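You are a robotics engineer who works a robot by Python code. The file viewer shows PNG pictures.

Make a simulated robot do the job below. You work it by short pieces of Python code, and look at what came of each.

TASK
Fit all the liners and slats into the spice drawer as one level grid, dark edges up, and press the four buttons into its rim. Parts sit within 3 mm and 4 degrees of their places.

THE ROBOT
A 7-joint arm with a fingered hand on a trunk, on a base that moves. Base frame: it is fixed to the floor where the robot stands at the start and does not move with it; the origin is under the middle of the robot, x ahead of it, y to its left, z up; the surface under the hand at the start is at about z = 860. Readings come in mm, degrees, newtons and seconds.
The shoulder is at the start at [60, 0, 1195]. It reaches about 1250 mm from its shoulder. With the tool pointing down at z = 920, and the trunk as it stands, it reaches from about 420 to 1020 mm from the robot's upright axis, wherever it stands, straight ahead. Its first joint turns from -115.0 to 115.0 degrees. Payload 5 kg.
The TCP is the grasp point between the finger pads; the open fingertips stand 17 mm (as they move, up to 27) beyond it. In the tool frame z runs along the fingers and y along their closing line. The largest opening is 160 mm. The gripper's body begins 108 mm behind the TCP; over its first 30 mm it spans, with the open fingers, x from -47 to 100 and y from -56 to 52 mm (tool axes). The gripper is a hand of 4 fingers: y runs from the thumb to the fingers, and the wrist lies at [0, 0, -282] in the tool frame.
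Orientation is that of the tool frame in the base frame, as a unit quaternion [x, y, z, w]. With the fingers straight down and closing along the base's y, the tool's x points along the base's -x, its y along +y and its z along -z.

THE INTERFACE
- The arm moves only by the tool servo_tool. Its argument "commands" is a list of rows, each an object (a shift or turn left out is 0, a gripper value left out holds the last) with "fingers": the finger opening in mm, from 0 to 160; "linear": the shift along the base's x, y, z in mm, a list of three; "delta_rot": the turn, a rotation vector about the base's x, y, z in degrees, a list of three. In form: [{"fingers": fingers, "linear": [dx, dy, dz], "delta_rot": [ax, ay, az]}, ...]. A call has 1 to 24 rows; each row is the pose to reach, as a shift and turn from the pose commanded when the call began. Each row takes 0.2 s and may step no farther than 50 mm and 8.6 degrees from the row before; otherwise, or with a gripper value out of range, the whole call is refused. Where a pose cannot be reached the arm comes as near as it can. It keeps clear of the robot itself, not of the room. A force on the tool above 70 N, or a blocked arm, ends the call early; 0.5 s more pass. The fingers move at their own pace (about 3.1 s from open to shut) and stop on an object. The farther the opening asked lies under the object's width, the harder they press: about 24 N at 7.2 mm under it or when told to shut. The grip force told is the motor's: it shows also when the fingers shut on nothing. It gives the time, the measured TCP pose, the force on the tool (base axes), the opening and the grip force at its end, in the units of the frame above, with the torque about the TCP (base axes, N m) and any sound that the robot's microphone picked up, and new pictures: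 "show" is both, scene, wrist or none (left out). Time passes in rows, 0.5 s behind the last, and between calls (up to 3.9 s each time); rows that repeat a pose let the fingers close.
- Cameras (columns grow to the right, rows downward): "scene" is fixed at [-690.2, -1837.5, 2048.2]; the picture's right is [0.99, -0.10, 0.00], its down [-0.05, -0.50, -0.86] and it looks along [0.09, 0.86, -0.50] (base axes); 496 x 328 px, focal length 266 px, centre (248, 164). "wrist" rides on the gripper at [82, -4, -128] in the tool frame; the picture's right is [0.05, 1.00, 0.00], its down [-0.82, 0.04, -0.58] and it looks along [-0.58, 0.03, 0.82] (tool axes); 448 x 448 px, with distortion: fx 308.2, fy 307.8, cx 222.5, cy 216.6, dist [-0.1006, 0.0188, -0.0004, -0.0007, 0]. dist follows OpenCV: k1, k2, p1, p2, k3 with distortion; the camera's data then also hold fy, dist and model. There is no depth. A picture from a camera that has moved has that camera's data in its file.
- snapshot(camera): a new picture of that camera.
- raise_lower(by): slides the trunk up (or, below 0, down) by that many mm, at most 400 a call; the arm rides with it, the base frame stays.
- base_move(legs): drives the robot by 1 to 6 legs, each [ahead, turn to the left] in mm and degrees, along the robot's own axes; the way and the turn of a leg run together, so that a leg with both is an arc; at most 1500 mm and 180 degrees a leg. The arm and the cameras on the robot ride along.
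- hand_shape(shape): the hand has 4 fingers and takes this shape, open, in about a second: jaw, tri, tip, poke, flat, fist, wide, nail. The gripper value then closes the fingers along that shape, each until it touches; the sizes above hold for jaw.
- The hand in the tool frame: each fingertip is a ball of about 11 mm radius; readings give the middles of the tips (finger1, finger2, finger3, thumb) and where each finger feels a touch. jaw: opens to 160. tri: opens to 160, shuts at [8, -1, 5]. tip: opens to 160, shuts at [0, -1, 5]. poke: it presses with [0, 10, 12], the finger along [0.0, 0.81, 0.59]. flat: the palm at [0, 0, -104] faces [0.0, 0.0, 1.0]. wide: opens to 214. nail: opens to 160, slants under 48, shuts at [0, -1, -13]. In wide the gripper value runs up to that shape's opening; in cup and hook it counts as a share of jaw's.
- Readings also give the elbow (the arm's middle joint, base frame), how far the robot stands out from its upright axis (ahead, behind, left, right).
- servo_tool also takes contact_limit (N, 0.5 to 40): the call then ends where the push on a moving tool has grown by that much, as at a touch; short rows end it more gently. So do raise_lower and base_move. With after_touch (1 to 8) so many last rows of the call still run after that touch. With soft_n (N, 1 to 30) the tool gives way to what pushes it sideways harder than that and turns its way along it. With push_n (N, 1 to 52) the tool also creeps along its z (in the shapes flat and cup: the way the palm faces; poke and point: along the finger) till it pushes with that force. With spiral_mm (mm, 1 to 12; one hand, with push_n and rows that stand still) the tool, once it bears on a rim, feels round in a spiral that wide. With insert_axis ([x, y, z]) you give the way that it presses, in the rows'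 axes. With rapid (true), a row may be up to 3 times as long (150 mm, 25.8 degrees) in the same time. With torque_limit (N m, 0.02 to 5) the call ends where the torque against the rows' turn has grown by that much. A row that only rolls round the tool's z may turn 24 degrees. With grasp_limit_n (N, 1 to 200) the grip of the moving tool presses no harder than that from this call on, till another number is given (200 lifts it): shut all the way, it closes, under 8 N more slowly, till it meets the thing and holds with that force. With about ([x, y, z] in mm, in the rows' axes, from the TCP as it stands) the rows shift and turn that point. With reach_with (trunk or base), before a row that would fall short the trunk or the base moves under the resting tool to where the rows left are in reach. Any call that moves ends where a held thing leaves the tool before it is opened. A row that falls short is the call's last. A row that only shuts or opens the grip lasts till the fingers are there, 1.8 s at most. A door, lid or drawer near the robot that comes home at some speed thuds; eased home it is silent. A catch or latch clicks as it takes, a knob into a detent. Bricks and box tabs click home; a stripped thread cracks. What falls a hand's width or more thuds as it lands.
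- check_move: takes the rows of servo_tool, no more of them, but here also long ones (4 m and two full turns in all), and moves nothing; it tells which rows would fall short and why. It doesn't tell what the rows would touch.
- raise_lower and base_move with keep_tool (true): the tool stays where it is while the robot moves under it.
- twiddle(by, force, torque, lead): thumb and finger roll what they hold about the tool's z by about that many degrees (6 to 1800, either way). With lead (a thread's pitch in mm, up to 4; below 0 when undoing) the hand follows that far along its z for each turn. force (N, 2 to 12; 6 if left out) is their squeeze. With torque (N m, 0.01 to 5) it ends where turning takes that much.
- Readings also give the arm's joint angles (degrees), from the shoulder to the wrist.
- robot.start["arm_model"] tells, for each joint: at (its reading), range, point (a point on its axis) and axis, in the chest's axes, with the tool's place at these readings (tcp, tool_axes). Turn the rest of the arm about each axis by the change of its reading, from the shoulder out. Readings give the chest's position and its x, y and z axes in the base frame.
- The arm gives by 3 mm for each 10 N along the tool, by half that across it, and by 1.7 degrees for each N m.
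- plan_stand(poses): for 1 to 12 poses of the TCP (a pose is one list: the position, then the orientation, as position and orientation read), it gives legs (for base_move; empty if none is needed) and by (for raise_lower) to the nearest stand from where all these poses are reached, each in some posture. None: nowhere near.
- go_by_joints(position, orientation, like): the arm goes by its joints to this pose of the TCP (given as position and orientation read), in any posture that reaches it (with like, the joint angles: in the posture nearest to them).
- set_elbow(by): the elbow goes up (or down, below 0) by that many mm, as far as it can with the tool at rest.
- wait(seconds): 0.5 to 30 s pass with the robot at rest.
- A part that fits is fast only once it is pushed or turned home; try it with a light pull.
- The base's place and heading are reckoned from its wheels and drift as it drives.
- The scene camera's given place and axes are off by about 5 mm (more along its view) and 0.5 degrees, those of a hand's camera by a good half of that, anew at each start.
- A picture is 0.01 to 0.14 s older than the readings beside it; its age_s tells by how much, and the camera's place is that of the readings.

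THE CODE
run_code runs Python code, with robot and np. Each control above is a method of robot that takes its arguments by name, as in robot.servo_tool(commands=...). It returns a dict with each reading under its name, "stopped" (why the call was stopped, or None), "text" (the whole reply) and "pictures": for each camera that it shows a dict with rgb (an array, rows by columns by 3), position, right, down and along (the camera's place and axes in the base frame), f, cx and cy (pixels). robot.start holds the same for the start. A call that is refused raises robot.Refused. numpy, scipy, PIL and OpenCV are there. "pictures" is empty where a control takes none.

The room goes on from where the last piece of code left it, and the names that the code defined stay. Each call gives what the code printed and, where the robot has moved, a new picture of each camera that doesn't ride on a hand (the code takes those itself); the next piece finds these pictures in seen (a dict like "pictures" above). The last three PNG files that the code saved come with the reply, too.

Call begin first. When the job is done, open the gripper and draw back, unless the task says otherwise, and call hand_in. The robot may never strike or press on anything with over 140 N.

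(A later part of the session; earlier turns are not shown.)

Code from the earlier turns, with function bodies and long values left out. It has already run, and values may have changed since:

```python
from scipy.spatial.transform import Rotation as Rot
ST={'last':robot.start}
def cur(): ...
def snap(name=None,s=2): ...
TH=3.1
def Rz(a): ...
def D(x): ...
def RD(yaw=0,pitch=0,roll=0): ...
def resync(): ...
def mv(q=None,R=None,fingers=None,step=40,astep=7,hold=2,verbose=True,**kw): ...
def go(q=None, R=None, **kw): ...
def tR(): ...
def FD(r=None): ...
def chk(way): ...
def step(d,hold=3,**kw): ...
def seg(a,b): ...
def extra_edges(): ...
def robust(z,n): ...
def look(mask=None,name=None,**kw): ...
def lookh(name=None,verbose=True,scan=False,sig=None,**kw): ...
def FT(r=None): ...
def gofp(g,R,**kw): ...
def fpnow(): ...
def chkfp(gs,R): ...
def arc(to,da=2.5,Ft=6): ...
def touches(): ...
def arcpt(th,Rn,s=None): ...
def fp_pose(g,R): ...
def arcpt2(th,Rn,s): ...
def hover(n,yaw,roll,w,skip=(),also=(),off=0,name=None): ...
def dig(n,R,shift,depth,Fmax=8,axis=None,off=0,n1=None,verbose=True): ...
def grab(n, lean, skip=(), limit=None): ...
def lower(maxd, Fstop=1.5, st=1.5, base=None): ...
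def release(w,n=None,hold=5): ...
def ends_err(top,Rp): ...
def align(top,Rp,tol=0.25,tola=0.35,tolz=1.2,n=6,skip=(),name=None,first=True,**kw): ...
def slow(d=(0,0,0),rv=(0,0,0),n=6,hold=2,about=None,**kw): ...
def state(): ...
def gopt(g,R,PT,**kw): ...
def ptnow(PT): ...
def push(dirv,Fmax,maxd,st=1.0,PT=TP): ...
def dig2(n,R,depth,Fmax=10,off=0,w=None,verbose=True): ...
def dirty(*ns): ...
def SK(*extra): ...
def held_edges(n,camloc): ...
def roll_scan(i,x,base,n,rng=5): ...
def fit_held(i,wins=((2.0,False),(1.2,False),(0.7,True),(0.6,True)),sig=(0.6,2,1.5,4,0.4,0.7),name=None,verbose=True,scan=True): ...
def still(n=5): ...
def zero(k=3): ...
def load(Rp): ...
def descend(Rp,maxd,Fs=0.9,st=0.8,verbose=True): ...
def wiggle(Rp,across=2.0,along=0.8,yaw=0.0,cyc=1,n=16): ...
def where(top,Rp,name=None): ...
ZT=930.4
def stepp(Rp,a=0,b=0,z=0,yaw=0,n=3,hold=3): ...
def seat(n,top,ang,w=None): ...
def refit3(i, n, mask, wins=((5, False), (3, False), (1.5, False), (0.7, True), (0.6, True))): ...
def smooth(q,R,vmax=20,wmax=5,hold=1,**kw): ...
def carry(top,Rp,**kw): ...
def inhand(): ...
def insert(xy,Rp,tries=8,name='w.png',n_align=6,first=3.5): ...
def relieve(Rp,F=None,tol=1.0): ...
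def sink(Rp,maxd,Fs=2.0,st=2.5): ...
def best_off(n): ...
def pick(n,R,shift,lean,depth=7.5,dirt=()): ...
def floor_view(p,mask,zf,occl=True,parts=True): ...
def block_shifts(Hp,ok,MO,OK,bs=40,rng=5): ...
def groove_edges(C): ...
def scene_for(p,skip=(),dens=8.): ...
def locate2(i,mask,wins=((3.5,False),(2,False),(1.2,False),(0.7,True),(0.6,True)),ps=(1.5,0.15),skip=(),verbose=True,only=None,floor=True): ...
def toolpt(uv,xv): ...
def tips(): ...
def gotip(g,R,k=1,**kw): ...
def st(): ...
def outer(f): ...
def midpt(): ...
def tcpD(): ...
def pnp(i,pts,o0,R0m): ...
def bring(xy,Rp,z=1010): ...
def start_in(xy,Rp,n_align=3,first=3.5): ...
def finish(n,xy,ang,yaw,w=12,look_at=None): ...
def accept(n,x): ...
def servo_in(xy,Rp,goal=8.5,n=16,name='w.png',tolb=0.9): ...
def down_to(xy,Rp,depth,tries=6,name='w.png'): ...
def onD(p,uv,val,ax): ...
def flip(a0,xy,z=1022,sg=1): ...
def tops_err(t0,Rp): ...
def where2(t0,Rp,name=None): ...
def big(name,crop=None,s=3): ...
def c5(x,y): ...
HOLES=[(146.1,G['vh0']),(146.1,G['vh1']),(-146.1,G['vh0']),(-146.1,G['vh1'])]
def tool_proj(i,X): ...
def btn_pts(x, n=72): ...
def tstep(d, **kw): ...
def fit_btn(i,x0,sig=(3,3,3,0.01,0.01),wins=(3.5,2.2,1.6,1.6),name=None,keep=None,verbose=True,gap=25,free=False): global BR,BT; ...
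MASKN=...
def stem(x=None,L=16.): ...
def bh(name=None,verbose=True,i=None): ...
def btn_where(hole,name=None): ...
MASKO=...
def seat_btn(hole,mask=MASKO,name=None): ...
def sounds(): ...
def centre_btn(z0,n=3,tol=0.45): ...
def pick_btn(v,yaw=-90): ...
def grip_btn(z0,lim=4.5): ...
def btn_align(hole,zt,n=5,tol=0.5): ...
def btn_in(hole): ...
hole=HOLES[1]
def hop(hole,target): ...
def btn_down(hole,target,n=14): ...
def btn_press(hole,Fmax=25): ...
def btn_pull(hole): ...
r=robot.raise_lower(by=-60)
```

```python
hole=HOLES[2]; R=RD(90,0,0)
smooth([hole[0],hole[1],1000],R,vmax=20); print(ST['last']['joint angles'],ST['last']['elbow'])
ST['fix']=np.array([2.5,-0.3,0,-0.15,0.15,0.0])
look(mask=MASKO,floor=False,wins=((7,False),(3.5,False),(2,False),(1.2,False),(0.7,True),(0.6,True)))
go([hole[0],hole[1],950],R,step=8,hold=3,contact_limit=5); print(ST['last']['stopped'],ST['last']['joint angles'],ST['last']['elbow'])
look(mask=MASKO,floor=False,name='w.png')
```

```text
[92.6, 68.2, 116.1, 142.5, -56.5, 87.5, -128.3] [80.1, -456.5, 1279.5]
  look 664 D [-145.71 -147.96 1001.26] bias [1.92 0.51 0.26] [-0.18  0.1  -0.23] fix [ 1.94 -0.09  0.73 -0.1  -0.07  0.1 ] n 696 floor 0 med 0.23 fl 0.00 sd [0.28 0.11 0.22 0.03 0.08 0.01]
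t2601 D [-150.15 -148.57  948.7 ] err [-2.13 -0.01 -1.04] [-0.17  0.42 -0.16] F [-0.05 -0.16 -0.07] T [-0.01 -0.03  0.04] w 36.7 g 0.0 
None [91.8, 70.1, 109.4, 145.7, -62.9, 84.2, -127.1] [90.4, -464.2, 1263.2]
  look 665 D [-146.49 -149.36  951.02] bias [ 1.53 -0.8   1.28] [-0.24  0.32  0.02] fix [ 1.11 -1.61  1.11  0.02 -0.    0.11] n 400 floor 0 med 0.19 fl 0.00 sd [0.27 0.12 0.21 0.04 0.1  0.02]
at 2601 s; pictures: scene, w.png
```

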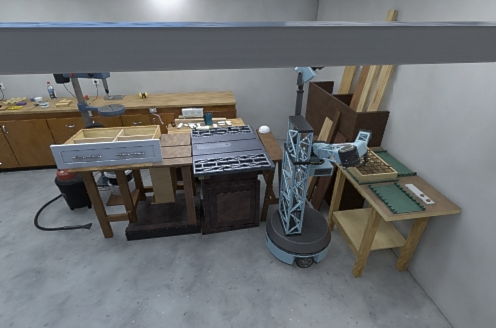

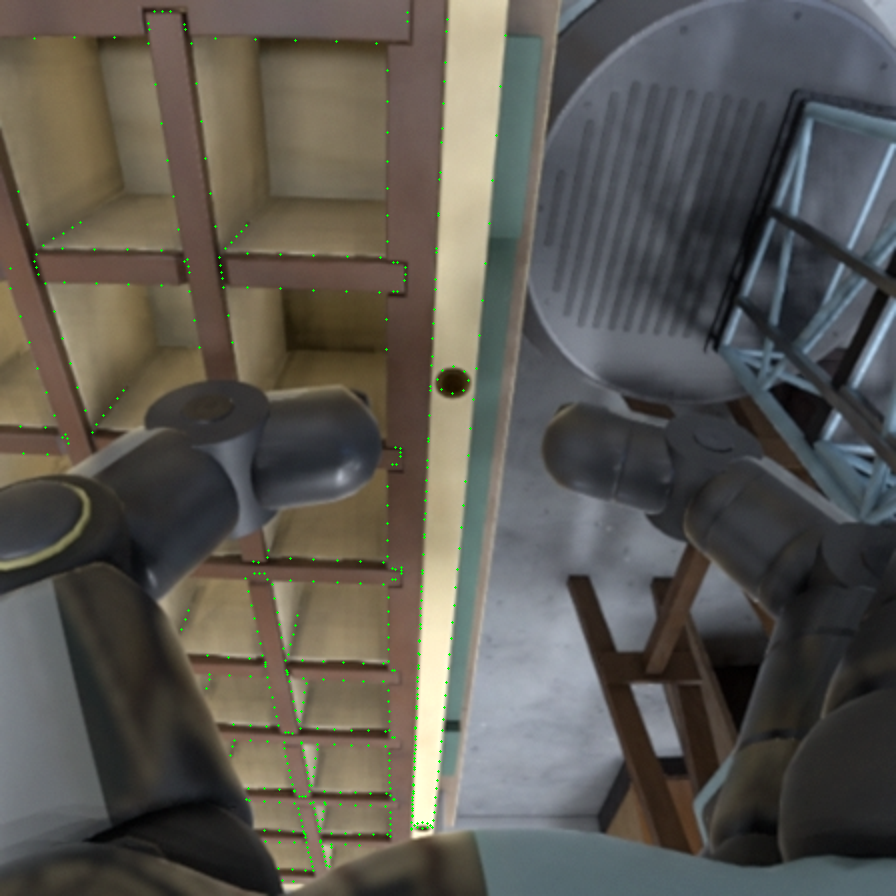

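```python
def tr(by):
    r=robot.raise_lower(by=by); ST['last']=r; resync(); ST['bias']=(np.array([1.5,0.5,-0.5]),Rot.identity()); print('trunk',r['chest position'][2],r['position'],r['stopped'])
def goto_btn(v):
    R=RD(-90,0,0)
    smooth([205.5,v,990],R,vmax=25,wmax=8); r=mv(fingers=37,hold=4,verbose=False)
    smooth([205.5,v,925],R,vmax=15); go([205.5,v,896],R,step=10,hold=3,contact_limit=5,verbose=False); assert not ST['last']['stopped']
    i=snap(); xb=fit_btn(i,[0,0,20,0,0],sig=(5,5,3,.01,.01),wins=(10,5,2.5,1.6),gap=0,name='w2.png')
    tstep([xb[0],xb[1],xb[2]-4],step=3)
smooth([hole[0],hole[1],1000],R,vmax=15); smooth([30,-200,1000],R,vmax=25)
tr(60)
smooth([100,-350,1030],RD(0,0,0),vmax=30,wmax=8)
goto_btn(-480); print(grip_btn(4))
```

```text
trunk 1137.5 [554.7, -145.3, 1056.6] None
  button [-1.44 -0.42 19.81 -0.    0.  ] n 67 med 0.08 sd [0.12 0.03 0.2  0.01 0.01]
  button [ 0.4   0.51  4.17  0.   -0.  ] n 68 med 0.08 sd [0.1  0.03 0.17 0.01 0.01]
  button [-0.37  0.25  4.05  0.   -0.  ] n 67 med 0.08 sd [0.1  0.03 0.17 0.01 0.01]
  button [ 0.34 -0.13 -5.23 -0.   -0.  ] n 68 med 0.08 sd [0.1  0.03 0.15 0.01 0.01]
  button [ 0.32 -0.1  -5.1  -0.   -0.  ] n 68 med 0.08 sd [0.1  0.03 0.15 0.01 0.01]
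  button [-0.56  0.74 -5.42 -0.   -0.  ] n 68 med 0.09 sd [0.11 0.03 0.16 0.01 0.01]
4 [ 0.3  -0.7   3.17] [None, [22.1, -1.1], None, None]
  button [-0.6  -0.42 -7.39 -0.   -0.  ] n 51 med 0.10 sd [0.12 0.04 0.17 0.01 0.01]
24.4 4.3 [None, [15.2, -10.1], None, [-15.7, -13.1]] [ 0.08 -0.25  1.78]
[-0.35 -0.88 38.  ] [0.5, -0.1, 1174.2] None
  button [-0.65 -0.4  -7.42 -0.39 -0.91] n 46 med 0.08 sd [0.18 0.09 0.37 0.88 0.92]
4.4 24.3 [None, [13.1, -12.5], None, [-15.2, -13.0]]
True
at 2633 s; pictures: scene, w2.png, w.png
```

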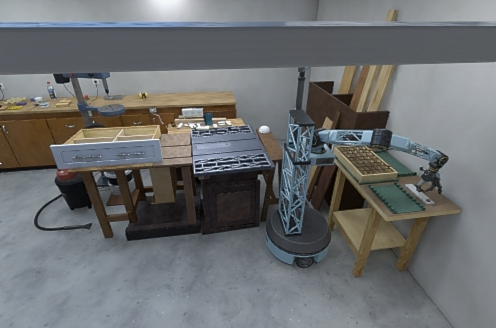

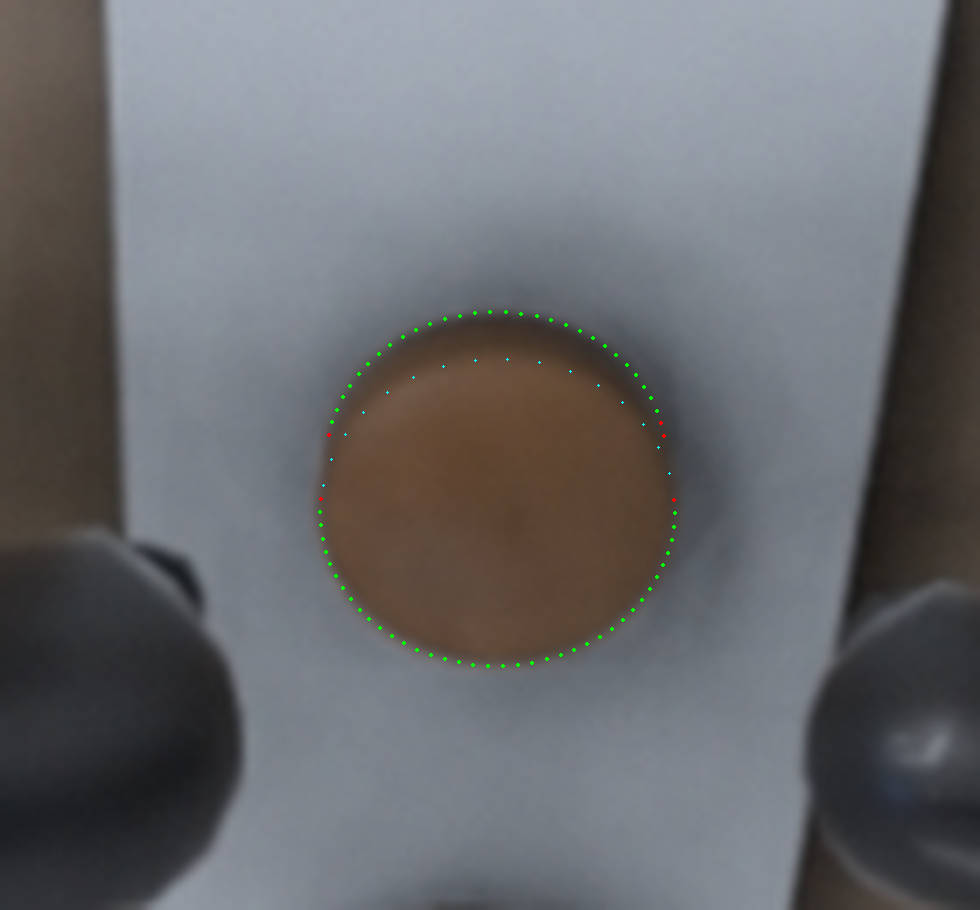

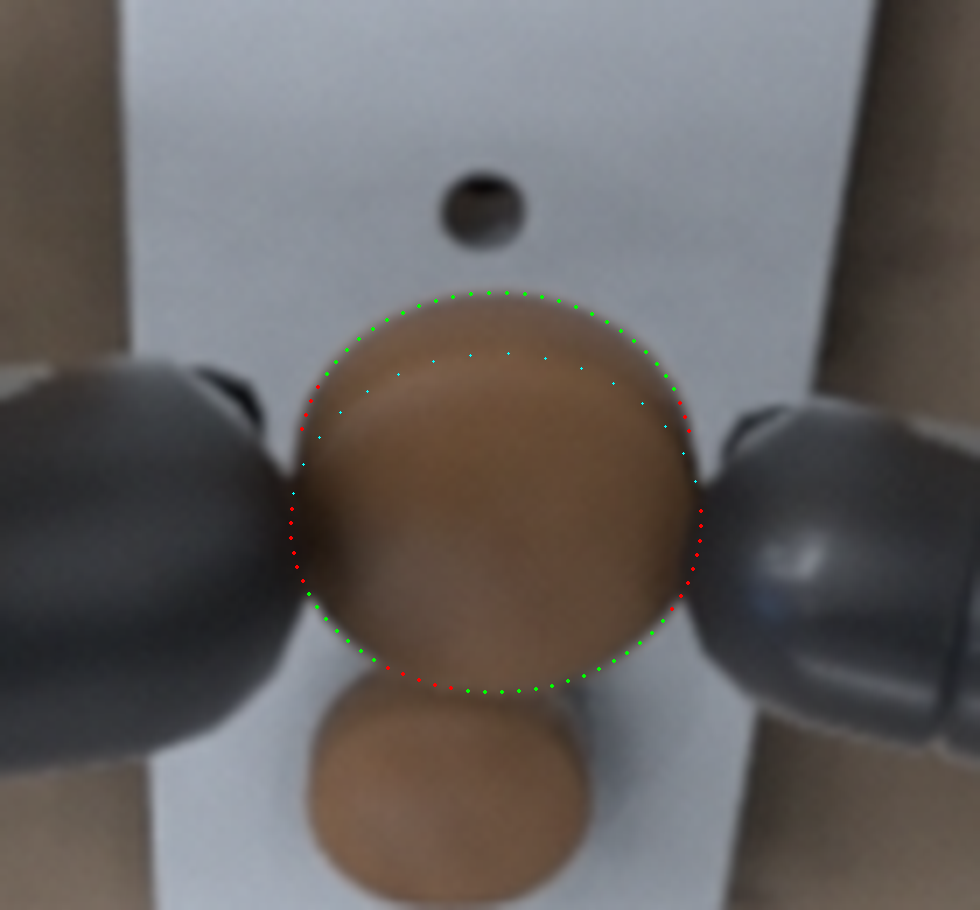

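```python
import inspect
print(D(cur()[0]),ST['last']['chest position'],ST['last'].get('joints'),[k for k in ST['last'].keys()])
bh('w.png')
```

```text
[ 205.58 -481.19  907.3 ] [0.5, -0.1, 1174.2] None ['stopped', 'text', 't', 'position', 'orientation', 'contact_force', 'ft_torque', 'grip_width', 'grasp_force', 'shape', 'fingertips', 'touch', 'joint angles', 'elbow', 'trunk travel left (down, up)', 'robot x, y, heading', 'stands out', 'chest position', 'chest axes', 'stops so far', 'pictures']
  button [-0.65 -0.41 -7.41 -0.49 -0.98] n 47 med 0.09 sd [0.05 0.09 0.13 0.89 0.63]
at 2633 s; pictures: w.png
```

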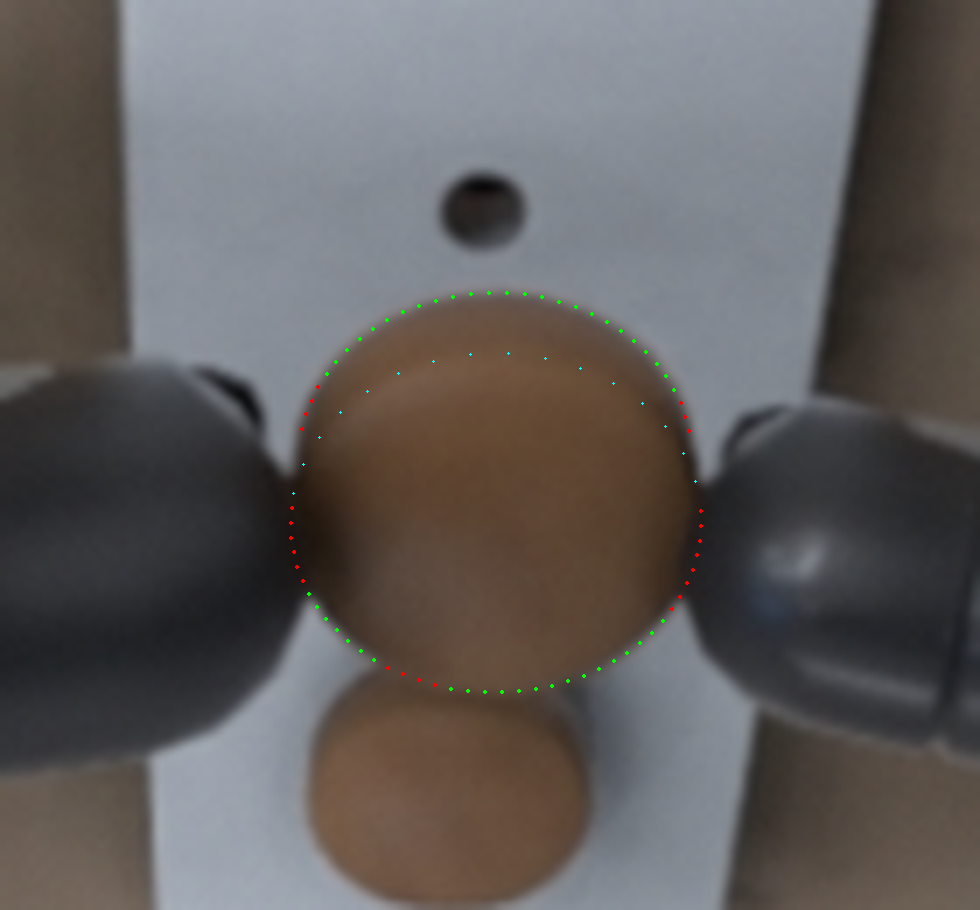

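```python
r=smooth([205.5,-480,1000],RD(-90,0,0),vmax=15); print(D(cur()[0]),r['grip_width'],r['chest position']); bh()
r=smooth([100,-370,1085],RD(-90,0,0),vmax=18); print(D(cur()[0]),r['grip_width'],r['chest position']); bh()
print(chk([(np.array([100,-370,1085.]),RD(0,0,0)),(np.array([100,-370,1085.]),RD(90,0,0))]))
r=smooth([100,-370,1085],RD(0,0,0),vmax=18,wmax=5); print(D(cur()[0]),r['grip_width'],r['chest position'],r['joint angles']); bh('w.png')
```

```text
[ 203.7  -480.89 1003.  ] 24.3 [-0.2, 0.2, 1177.3]
  button [-0.65 -0.43 -7.45 -0.39 -0.43] n 46 med 0.07 sd [0.05 0.09 0.14 0.78 0.62]
[  98.72 -370.45 1086.6 ] 23.1 [0.4, -0.2, 1177.0]
  button [-0.67 -1.06 -6.82 -3.6  -0.95] n 51 med 0.08 sd [0.05 0.11 0.13 0.9  0.56]
every row is in reach
fingertips at the last pose, as now bent (base frame): [[535.0, -347.0, 1086.0], [616.0, -313.0, 1098.0], [532.0, -287.0, 1085.0], [664.0, -310.0, 1100.0]]
[  98.66 -369.75 1086.1 ] 23.0 [1.0, -0.7, 1178.0] [79.2, 61.4, 86.4, 100.7, -62.4, 81.3, -74.1]
  button [-0.66 -0.09 -6.67 -1.85 -0.18] n 49 med 0.06 sd [0.05 0.08 0.13 0.75 0.53]
at 2644 s; pictures: scene, w.png
```

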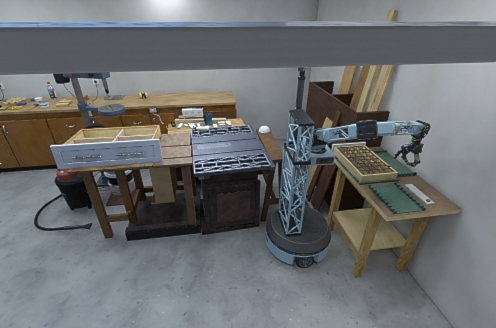

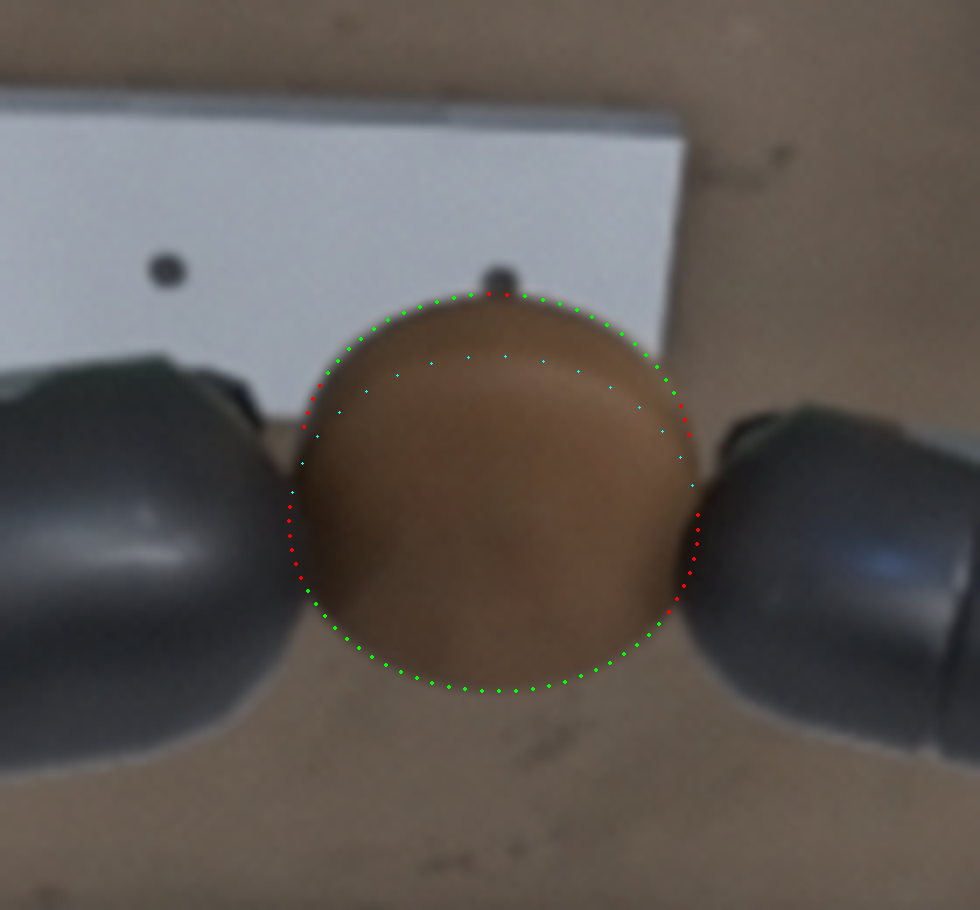

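```python
tr(-100); print(D(cur()[0]),ST['last']['grip_width'],ST['last']['grasp_force'],touches()); bh()
print(chk([(np.array([60,-370,990.]),RD(45,0,0)),(np.array([20,-370,990.]),RD(90,0,0)),(np.array([-146,-300,990.]),RD(90,0,0)),(np.array([-146,-148,990.]),RD(90,0,0)),(np.array([-146,140,990.]),RD(90,0,0)),(np.array([-146,140,930.]),RD(90,0,0))]))
```

```text
trunk 1078.1 [635.2, -312.6, 987.7] None
[  98.42 -370.34  987.7 ] 23.0 4.8 [None, [12.6, -11.9], None, [-15.3, -12.0]]
  button [-0.65 -0.08 -6.45 -1.83 -1.3 ] n 51 med 0.05 sd [0.05 0.09 0.13 0.8  0.53]
would fall short: row 5 (row 5: the arm would meet the robot's body; short by 36.0 mm and 0.0 degrees; another posture of the arm reaches the last pose; with reach_with the robot looks for a place from which the rows are in reach)
fingertips at the last pose, as now bent (base frame): [[262.0, 149.0, 928.0], [343.0, 183.0, 941.0], [259.0, 209.0, 927.0], [390.0, 186.0, 943.0]]
at 2646 s; pictures: scene
```

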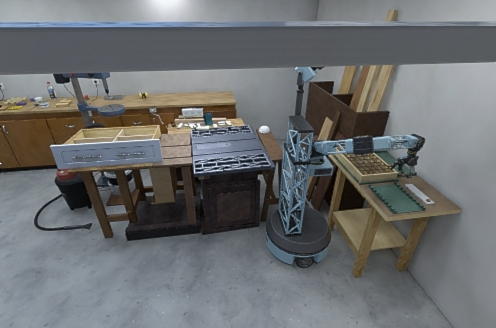

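```python
r=smooth([20,-370,988],RD(90,0,0),vmax=18,wmax=5); print(D(cur()[0]),r['grip_width'],r['chest position'],r['joint angles']); x=bh()
if x[2]<-5:
    r=smooth([-120,-250,982],RD(90,0,0),vmax=15); print(D(cur()[0]),r['grip_width'],r['chest position'],r['joint angles']); x=bh()
if x[2]<-5:
    r=smooth([-146,-148,978],RD(90,0,0),vmax=15); print(D(cur()[0]),r['grip_width'],r['chest position'],r['joint angles']); x=bh('w.png')
    ST['fix']=np.array([2,-0.5,0.8,-0.05,0,0.1])
    look(mask=MASKN,floor=False,wins=((7,False),(3.5,False),(2,False),(1.2,False),(0.7,True),(0.6,True)),name='w2.png')
```

```text
[  18.78 -370.83  987.6 ] 23.0 [0.9, -0.2, 1078.6] [88.3, 71.9, 99.4, 111.0, -70.2, 91.7, -158.1]
  button [-0.63 -0.09 -6.64 -2.94 -0.61] n 51 med 0.06 sd [0.05 0.09 0.13 0.79 0.53]
[-121.51 -250.27  980.4 ] 23.0 [-0.4, 0.6, 1076.9] [99.4, 70.2, 108.5, 135.5, -63.2, 88.1, -143.6]
  button [-0.62 -0.17 -5.94 -4.36 -4.63] n 44 med 0.15 sd [0.05 0.13 0.18 1.22 0.96]
[-146.22 -148.08  977.5 ] 23.0 [-0.3, 0.7, 1076.9] [93.7, 65.7, 112.3, 144.0, -58.2, 82.5, -129.4]
  button [-0.62 -0.41 -6.52 -3.14 -1.59] n 49 med 0.18 sd [0.05 0.13 0.15 1.08 0.65]
  look 682 D [-144.56 -147.78  978.75] bias [2.96 0.64 0.25] [-0.07 -0.06 -0.32] fix [ 0.62 -0.42  1.17 -0.12  0.    0.1 ] n 538 floor 0 med 0.20 fl 0.00 sd [0.29 0.11 0.21 0.03 0.09 0.01]
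at 2659 s; pictures: scene, w.png, w2.png
```

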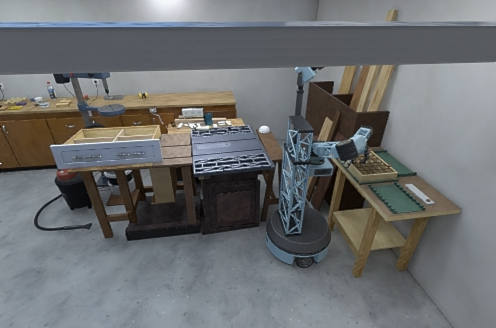

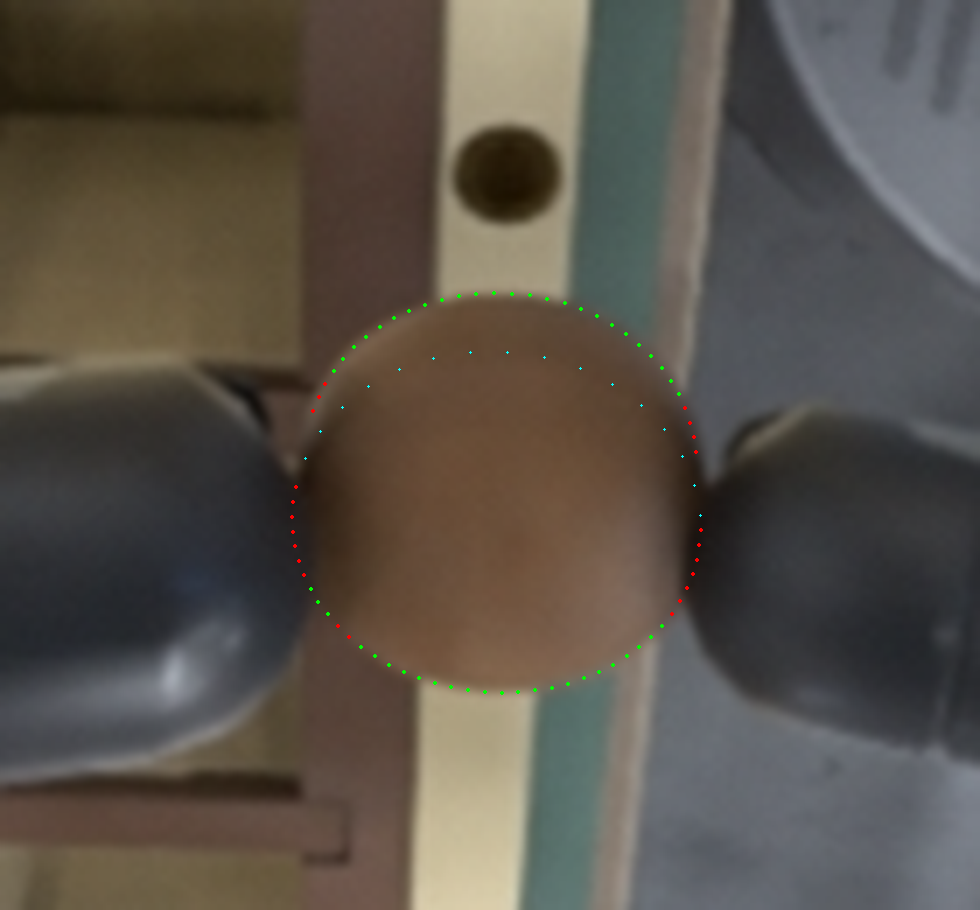

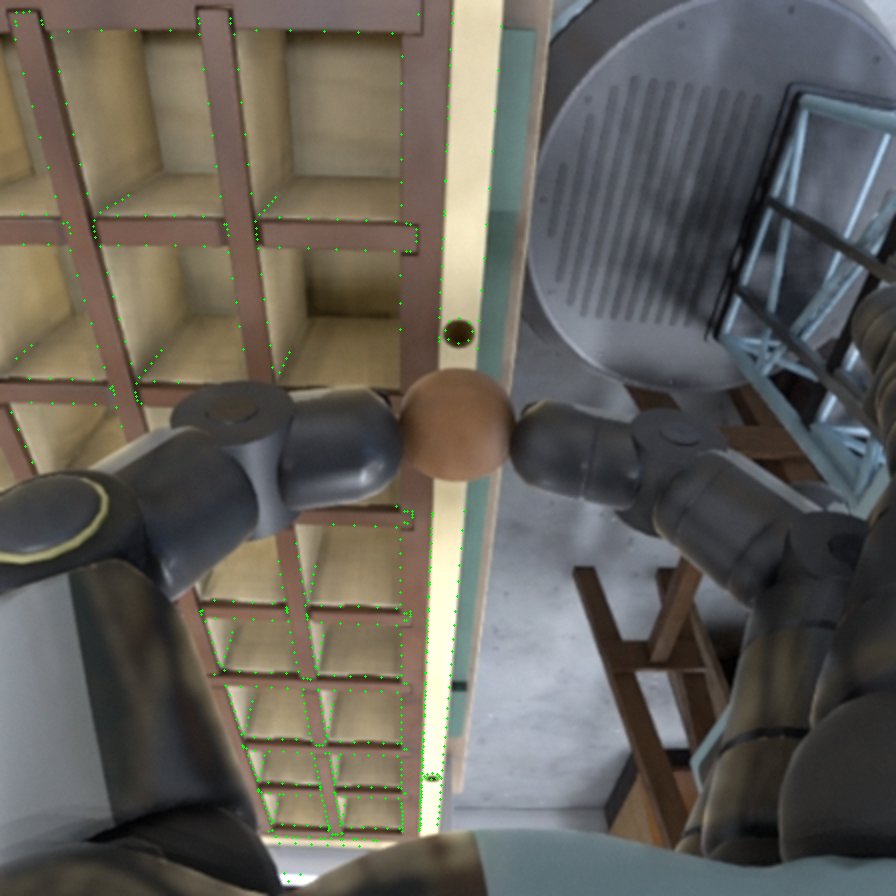

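```python
hole=HOLES[2]
btn_align(hole,20,n=1); e=btn_align(hole,3.5,n=3); zero(2); btn_where(hole,'w.png'); print(ST['last']['grip_width'])
```

```text
tip [ 1.16  1.31 38.93] top [ 1.87  0.89 54.91] xb [-0.62 -0.34 -6.56 -2.63 -1.57] F [-0.01 -0.1   0.2 ] g 4.2
  tip [-1.27  0.53 18.93] top [-0.31 -0.34 34.88] xb [-0.61 -0.4  -6.18 -3.95 -3.16] F [-0.43 -0.09 -0.59] g 4.9
  tip [-1.02  0.37 19.14] top [-0.2 -0.4 35.1] xb [-0.62 -0.5  -6.3  -3.42 -2.79] F [-0.43 -0.09 -0.59] g 4.9
  tip [-0.7  -0.48  4.4 ] top [ 0.18 -1.11 20.36] xb [-0.61 -0.43 -6.46 -3.64 -2.27] F [ 0.01 -0.22 -0.07] g 4.2
  tip [-0.61  0.52  3.21] top [ 0.23 -0.19 19.17] xb [-0.6  -0.38 -6.42 -3.52 -2.54] F [-0.37  0.19 -0.14] g 4.5
  zero [-0.1   0.14  0.01] [0.02 0.01 0.  ]
  tip [-0.58  0.51  3.25] top [ 0.32 -0.23 19.2 ] xb [-0.6  -0.44 -6.4  -3.72 -2.66] F [-0.27 -0.05 -0.03] g 4.6
23.0
at 2666 s; pictures: scene, w.png
```

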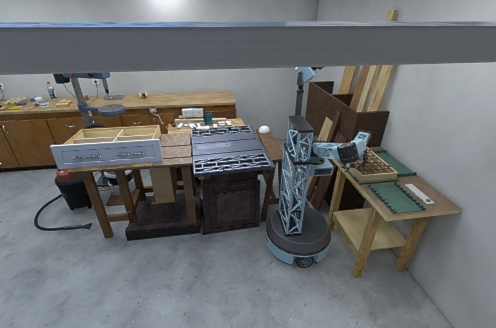

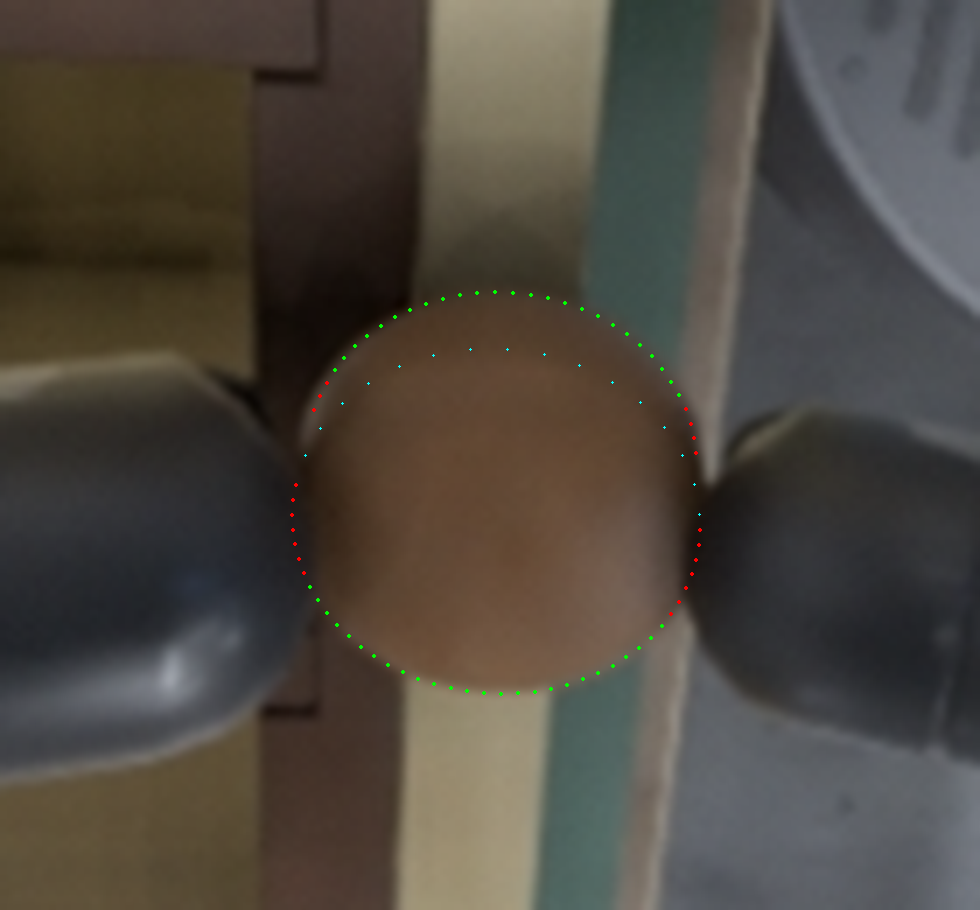

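```python
tg=(0.9,0.9)
for k in range(2):
    d=np.array(tg)-ST['top'][:2]
    if np.abs(d).max()<0.35: break
    slow(np.r_[d*(0.9 if k==0 else 0.6),0],n=2,hold=3); e=btn_where(hole)
ok=False
for k in range(8):
    d=np.array(tg)-ST['top'][:2]
    slow(np.r_[np.clip(0.4*d,-.4,.4),-0.9],n=2,hold=3); e=btn_where(hole,'w.png'); F=FD()-ST['F0']
    if ST['top'][2]<14.8: ok=True; break
    if F[2]>1.2: break
print(ok)
```

```text
tip [0.84 1.41 3.03] top [ 1.58  0.7  19.  ] xb [-0.6  -0.42 -6.41 -3.08 -2.53] F [-0.01 -0.06  0.17] g 4.8
  tip [0.81 1.66 2.87] top [ 1.57  0.72 18.83] xb [-0.61 -0.43 -6.23 -3.13 -3.38] F [ 0.   -0.16 -0.08] g 4.0
  tip [0.82 1.61 2.9 ] top [ 1.57  0.74 18.86] xb [-0.61 -0.44 -6.27 -3.11 -3.13] F [-0.05  0.33  0.24] g 4.7
  tip [-0.29  1.45  1.9 ] top [ 0.52  0.68 17.86] xb [-0.61 -0.43 -6.36 -3.36 -2.76] F [ 0.04 -0.14  0.18] g 4.5
  tip [-0.14  1.84  0.54] top [ 0.58  1.3  16.52] xb [-0.61 -0.39 -6.39 -3.05 -1.9 ] F [-0.12 -0.26  0.14] g 4.3
  tip [-0.04  1.83  0.55] top [ 0.7   1.27 16.53] xb [-0.61 -0.44 -6.34 -3.12 -1.97] F [-0.07  0.12 -0.02] g 4.7
  tip [-0.02  1.76 -0.5 ] top [ 0.69  1.14 15.47] xb [-0.61 -0.41 -6.4  -3.03 -2.22] F [-0.04 -0.3   0.26] g 5.1
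  tip [-0.01  1.74 -1.73] top [ 0.73  1.08 14.23] xb [-0.61 -0.46 -6.38 -3.16 -2.37] F [0.3  0.12 0.29] g 4.6
True
at 2675 s; pictures: scene, w.png
```

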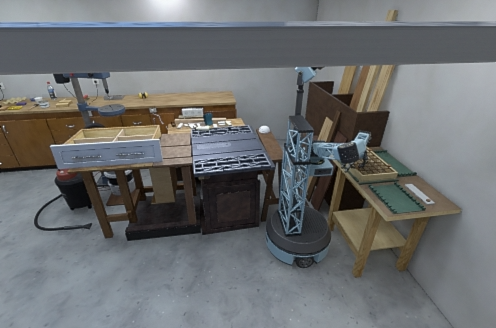

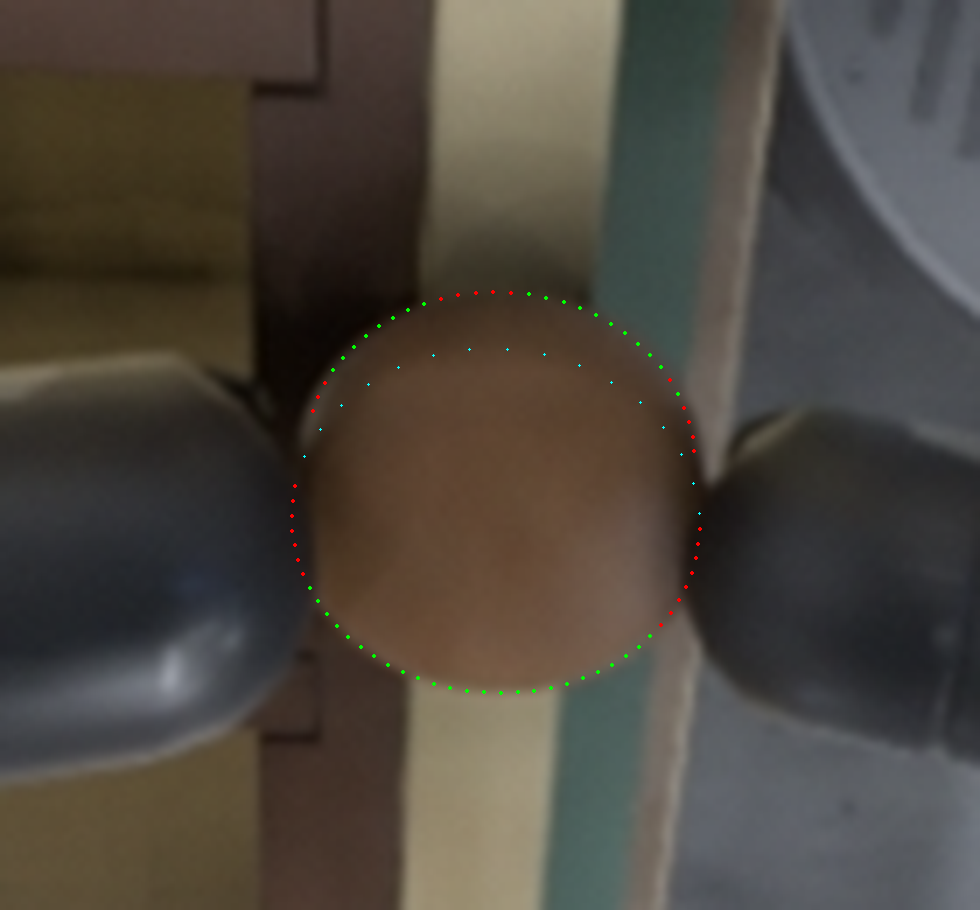

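```python
ok=btn_down(hole,(0.6,1.0)); print(ok,touches(),ST['last']['grip_width'])
```

```text
tip [ 0.08  1.65 -3.04] top [ 0.6   0.94 12.94] xb [-0.61 -0.33 -6.35 -2.48 -2.55] F [-0.26  0.03 -0.17] g 4.5
  tip [-0.    1.33 -3.59] top [ 0.56  0.75 12.39] xb [-0.61 -0.28 -6.48 -2.26 -2.07] F [ 0.03 -0.14  0.02] g 4.5
  tip [ 0.19  1.89 -5.47] top [ 0.8   1.48 10.52] xb [-0.62 -0.29 -6.29 -2.36 -1.37] F [ 0.17 -0.14 -0.66] g 4.8
  tip [ 0.19  1.42 -5.75] top [ 0.97  0.88 10.22] xb [-0.62 -0.37 -6.46 -2.85 -1.83] F [ 0.05  0.28 -0.45] g 4.9
  tip [ 0.12  1.35 -6.84] top [1.03 0.71 9.12] xb [-0.62 -0.38 -6.47 -3.27 -2.17] F [ 0.04  0.17 -0.07] g 4.4
  tip [ 0.26  1.06 -7.07] top [0.98 0.61 8.9 ] xb [-0.62 -0.31 -6.9  -2.6  -1.51] F [-0.16  0.46  1.62] g 5.0
True [None, [14.0, -12.0], None, [-15.3, -12.3]] 23.0
at 2682 s; pictures: scene, w.png
```

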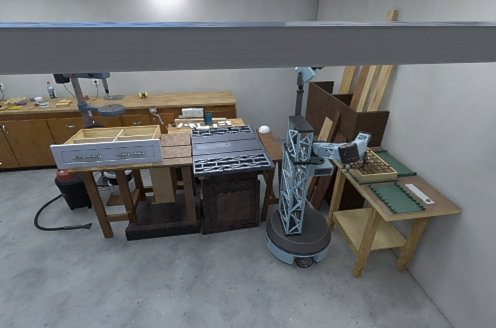

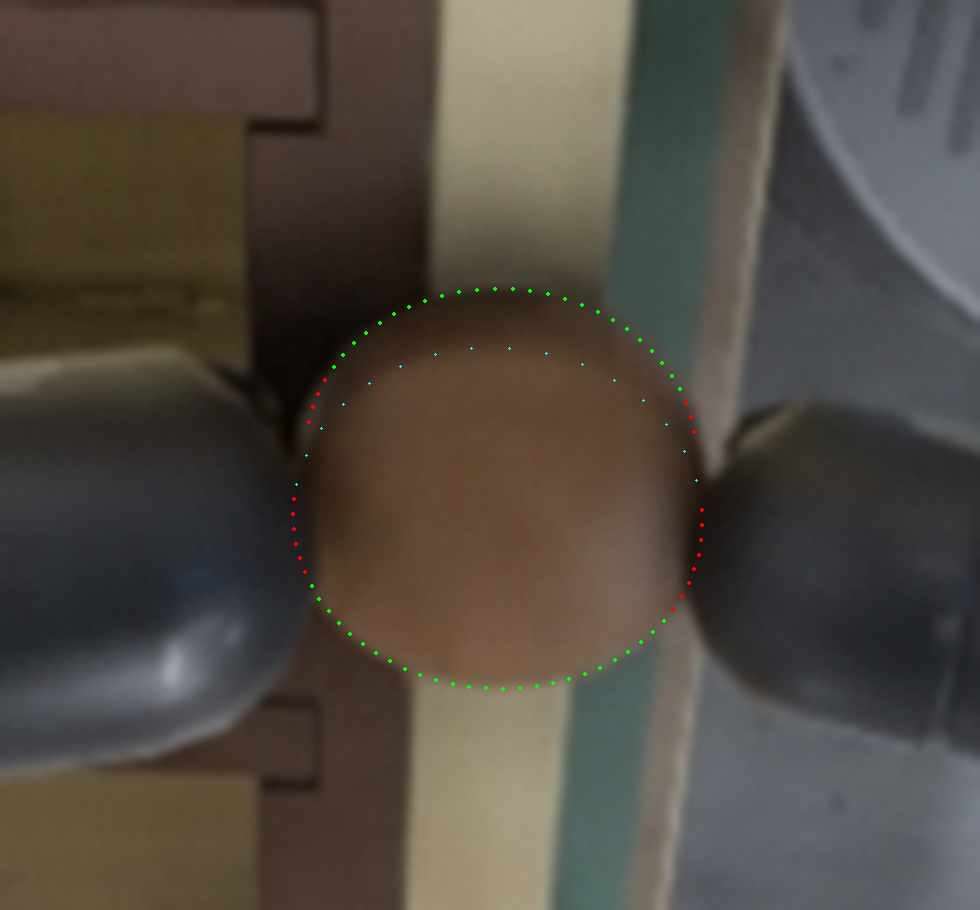

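```python
step([0,0,0.5]); mv(fingers=34,hold=5,verbose=False); slow([0,0,30]); ST['plugged']=[0,1,2]; t=seat_btn(hole,name='w2.png')
if t[2]<12: btn_press(hole)
mv(fingers=35,hold=6,verbose=False); seat_btn(hole,name='w.png')
```

```text
head top [0.73 0.03 9.8 ]
    941.1 [-0.14 -0.14  0.46] []
    940.8 [-0.54  0.2   3.45] []
    941.8 [-0.4   0.16  9.06] []
    941.5 [-0.18  0.48 12.06] []
    940.1 [-0.66 -0.32 14.49] []
    939.7 [-1.88  0.6  17.67] []
    939.5 [-2.96  0.78 23.36] []
    939.4 [-3.37  1.5  23.88] []
    938.9 [-3.86  3.88 29.2 ] []
  head top [ 0.41  0.02 10.47]
at 2704 s; pictures: scene, w2.png, w.png
```

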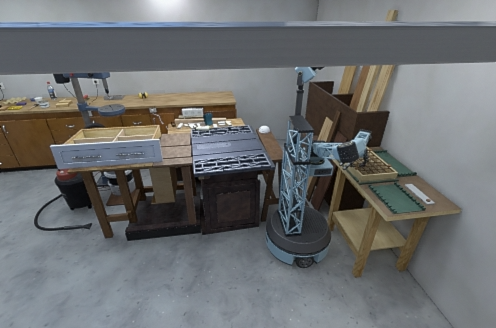

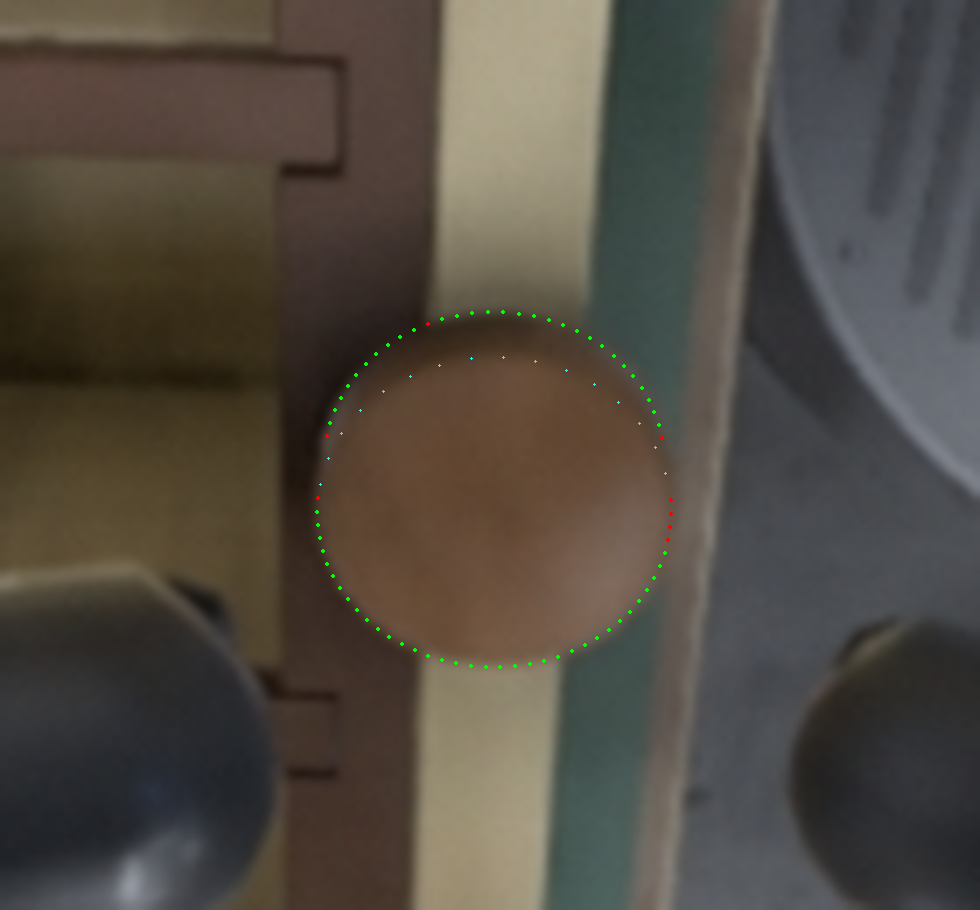

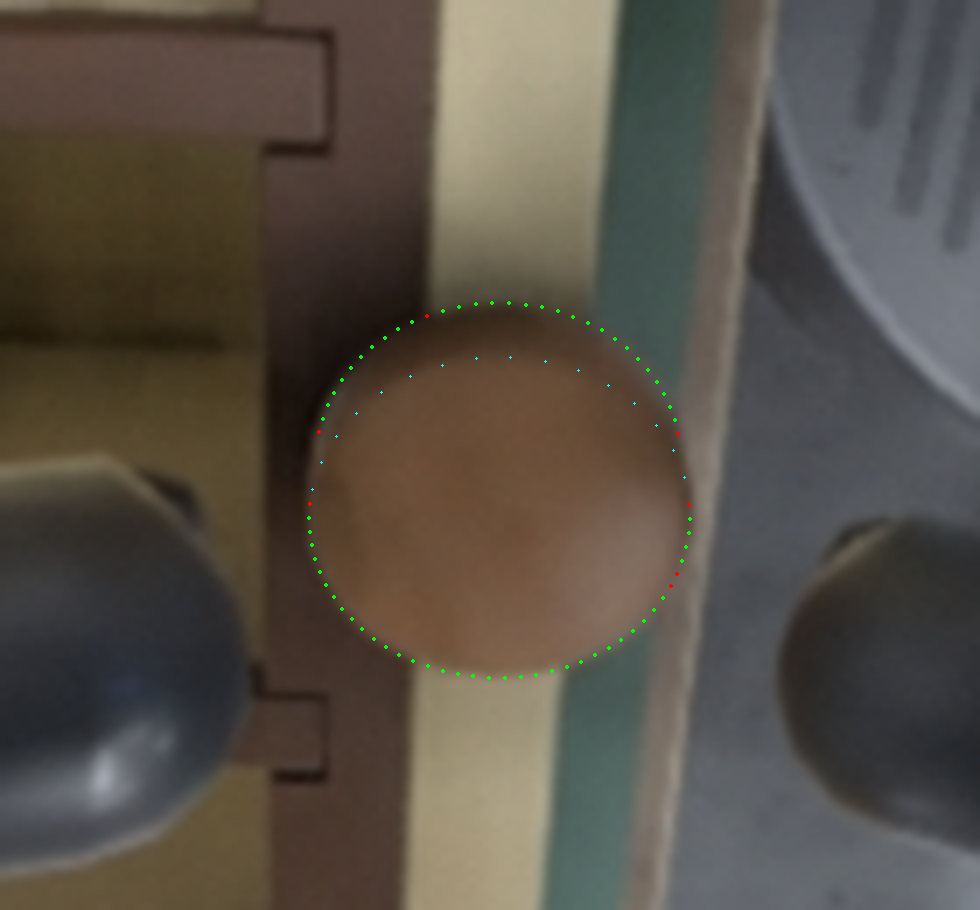

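```python
btn_pull(hole)
```

```text
button [-1.61  0.53 -9.46 -0.01  0.02] n 50 med 0.17 sd [0.14 0.05 0.2  0.1  0.1 ]
[ 0.01 -0.1   0.25] []
24.7 4.3 [None, [13.5, -11.3], None, [-14.5, -9.9]] [-0.41  0.01  0.33]
    [-1.05 -1.2  -0.09] [None, [12.7, -12.1], None, [-14.9, -12.8]] 24.0  head top [ 0.39  0.   10.37]
    [-0.49 -1.06 -1.91] [None, [12.6, -12.6], None, [-14.8, -12.3]] 23.9  head top [ 0.41  0.   10.41]
    [-0.27 -1.54 -1.49] [None, [12.6, -12.0], None, [-14.8, -11.7]] 23.7  head top [ 0.39  0.02 10.6 ]
    [-0.5  -0.61 -1.22] [None, [13.3, -11.4], None, [-15.6, -11.9]] 23.6  head top [ 0.4   0.   10.47]
  head top [ 0.49  0.05 10.44]
at 2718 s; pictures: scene, w.png
```

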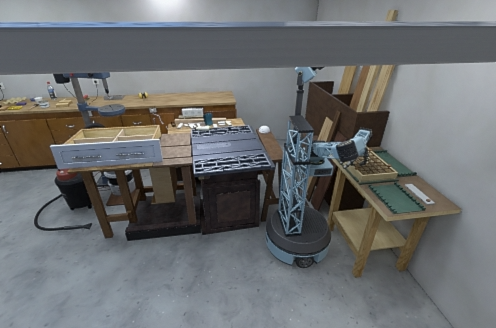

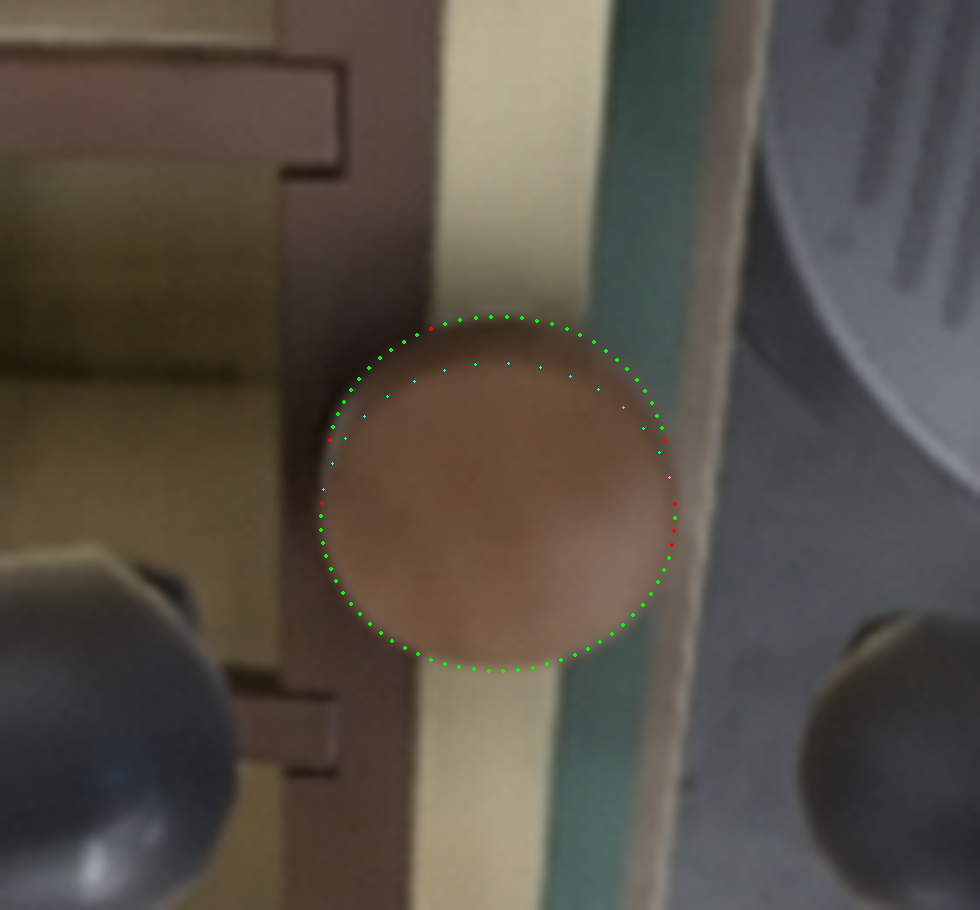

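```python
def probe(u,v,z0,Fm=4.0,n=14):
    go([u,v,ZT+z0+12],step=10,verbose=False); go([u,v,ZT+z0],step=4,verbose=False,hold=3); out=[]
    for k in range(n):
        F=step([0,0,-0.7],hold=3); look(mask=MASKN,verbose=False,floor=False)
        out.append((round(D(cur()[0])[2]-ZT,2),round(D(ST['vis'][0])[2]-ZT,2),round(F[2],1)))
        if F[2]>Fm: break
    print(out,touches()); slow([0,0,22],n=5); return out
mv(fingers=0,hold=8,verbose=False,grasp_limit_n=8)
look(mask=MASKN,verbose=False,floor=False)
o1=probe(hole[0]+1,hole[1],13.5)
o2=probe(hole[0]+4,hole[1]+45,5.5)
```

```text
[(np.float64(12.8), np.float64(13.85), np.float64(0.0)), (np.float64(12.8), np.float64(13.71), np.float64(0.0)), (np.float64(11.5), np.float64(12.68), np.float64(1.7)), (np.float64(11.4), np.float64(12.64), np.float64(3.2)), (np.float64(11.4), np.float64(12.62), np.float64(2.8)), (np.float64(11.1), np.float64(12.42), np.float64(5.9))] []
[(np.float64(11.4), np.float64(11.76), np.float64(-0.2)), (np.float64(9.8), np.float64(10.84), np.float64(-0.7)), (np.float64(8.0), np.float64(9.66), np.float64(0.2)), (np.float64(8.0), np.float64(9.65), np.float64(-0.0)), (np.float64(6.7), np.float64(8.38), np.float64(-0.1)), (np.float64(5.3), np.float64(7.3), np.float64(-0.0)), (np.float64(5.8), np.float64(6.31), np.float64(0.1)), (np.float64(5.8), np.float64(6.31), np.float64(-0.1)), (np.float64(4.6), np.float64(5.16), np.float64(-0.1)), (np.float64(4.1), np.float64(4.63), np.float64(-0.3)), (np.float64(4.1), np.float64(4.66), np.float64(0.1)), (np.float64(2.4), np.float64(3.55), np.float64(0.1)), (np.float64(2.4), np.float64(3.57), np.float64(-0.1)), (np.float64(1.9), np.float64(2.37), np.float64(-0.2))] []
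at 2748 s; pictures: scene
```

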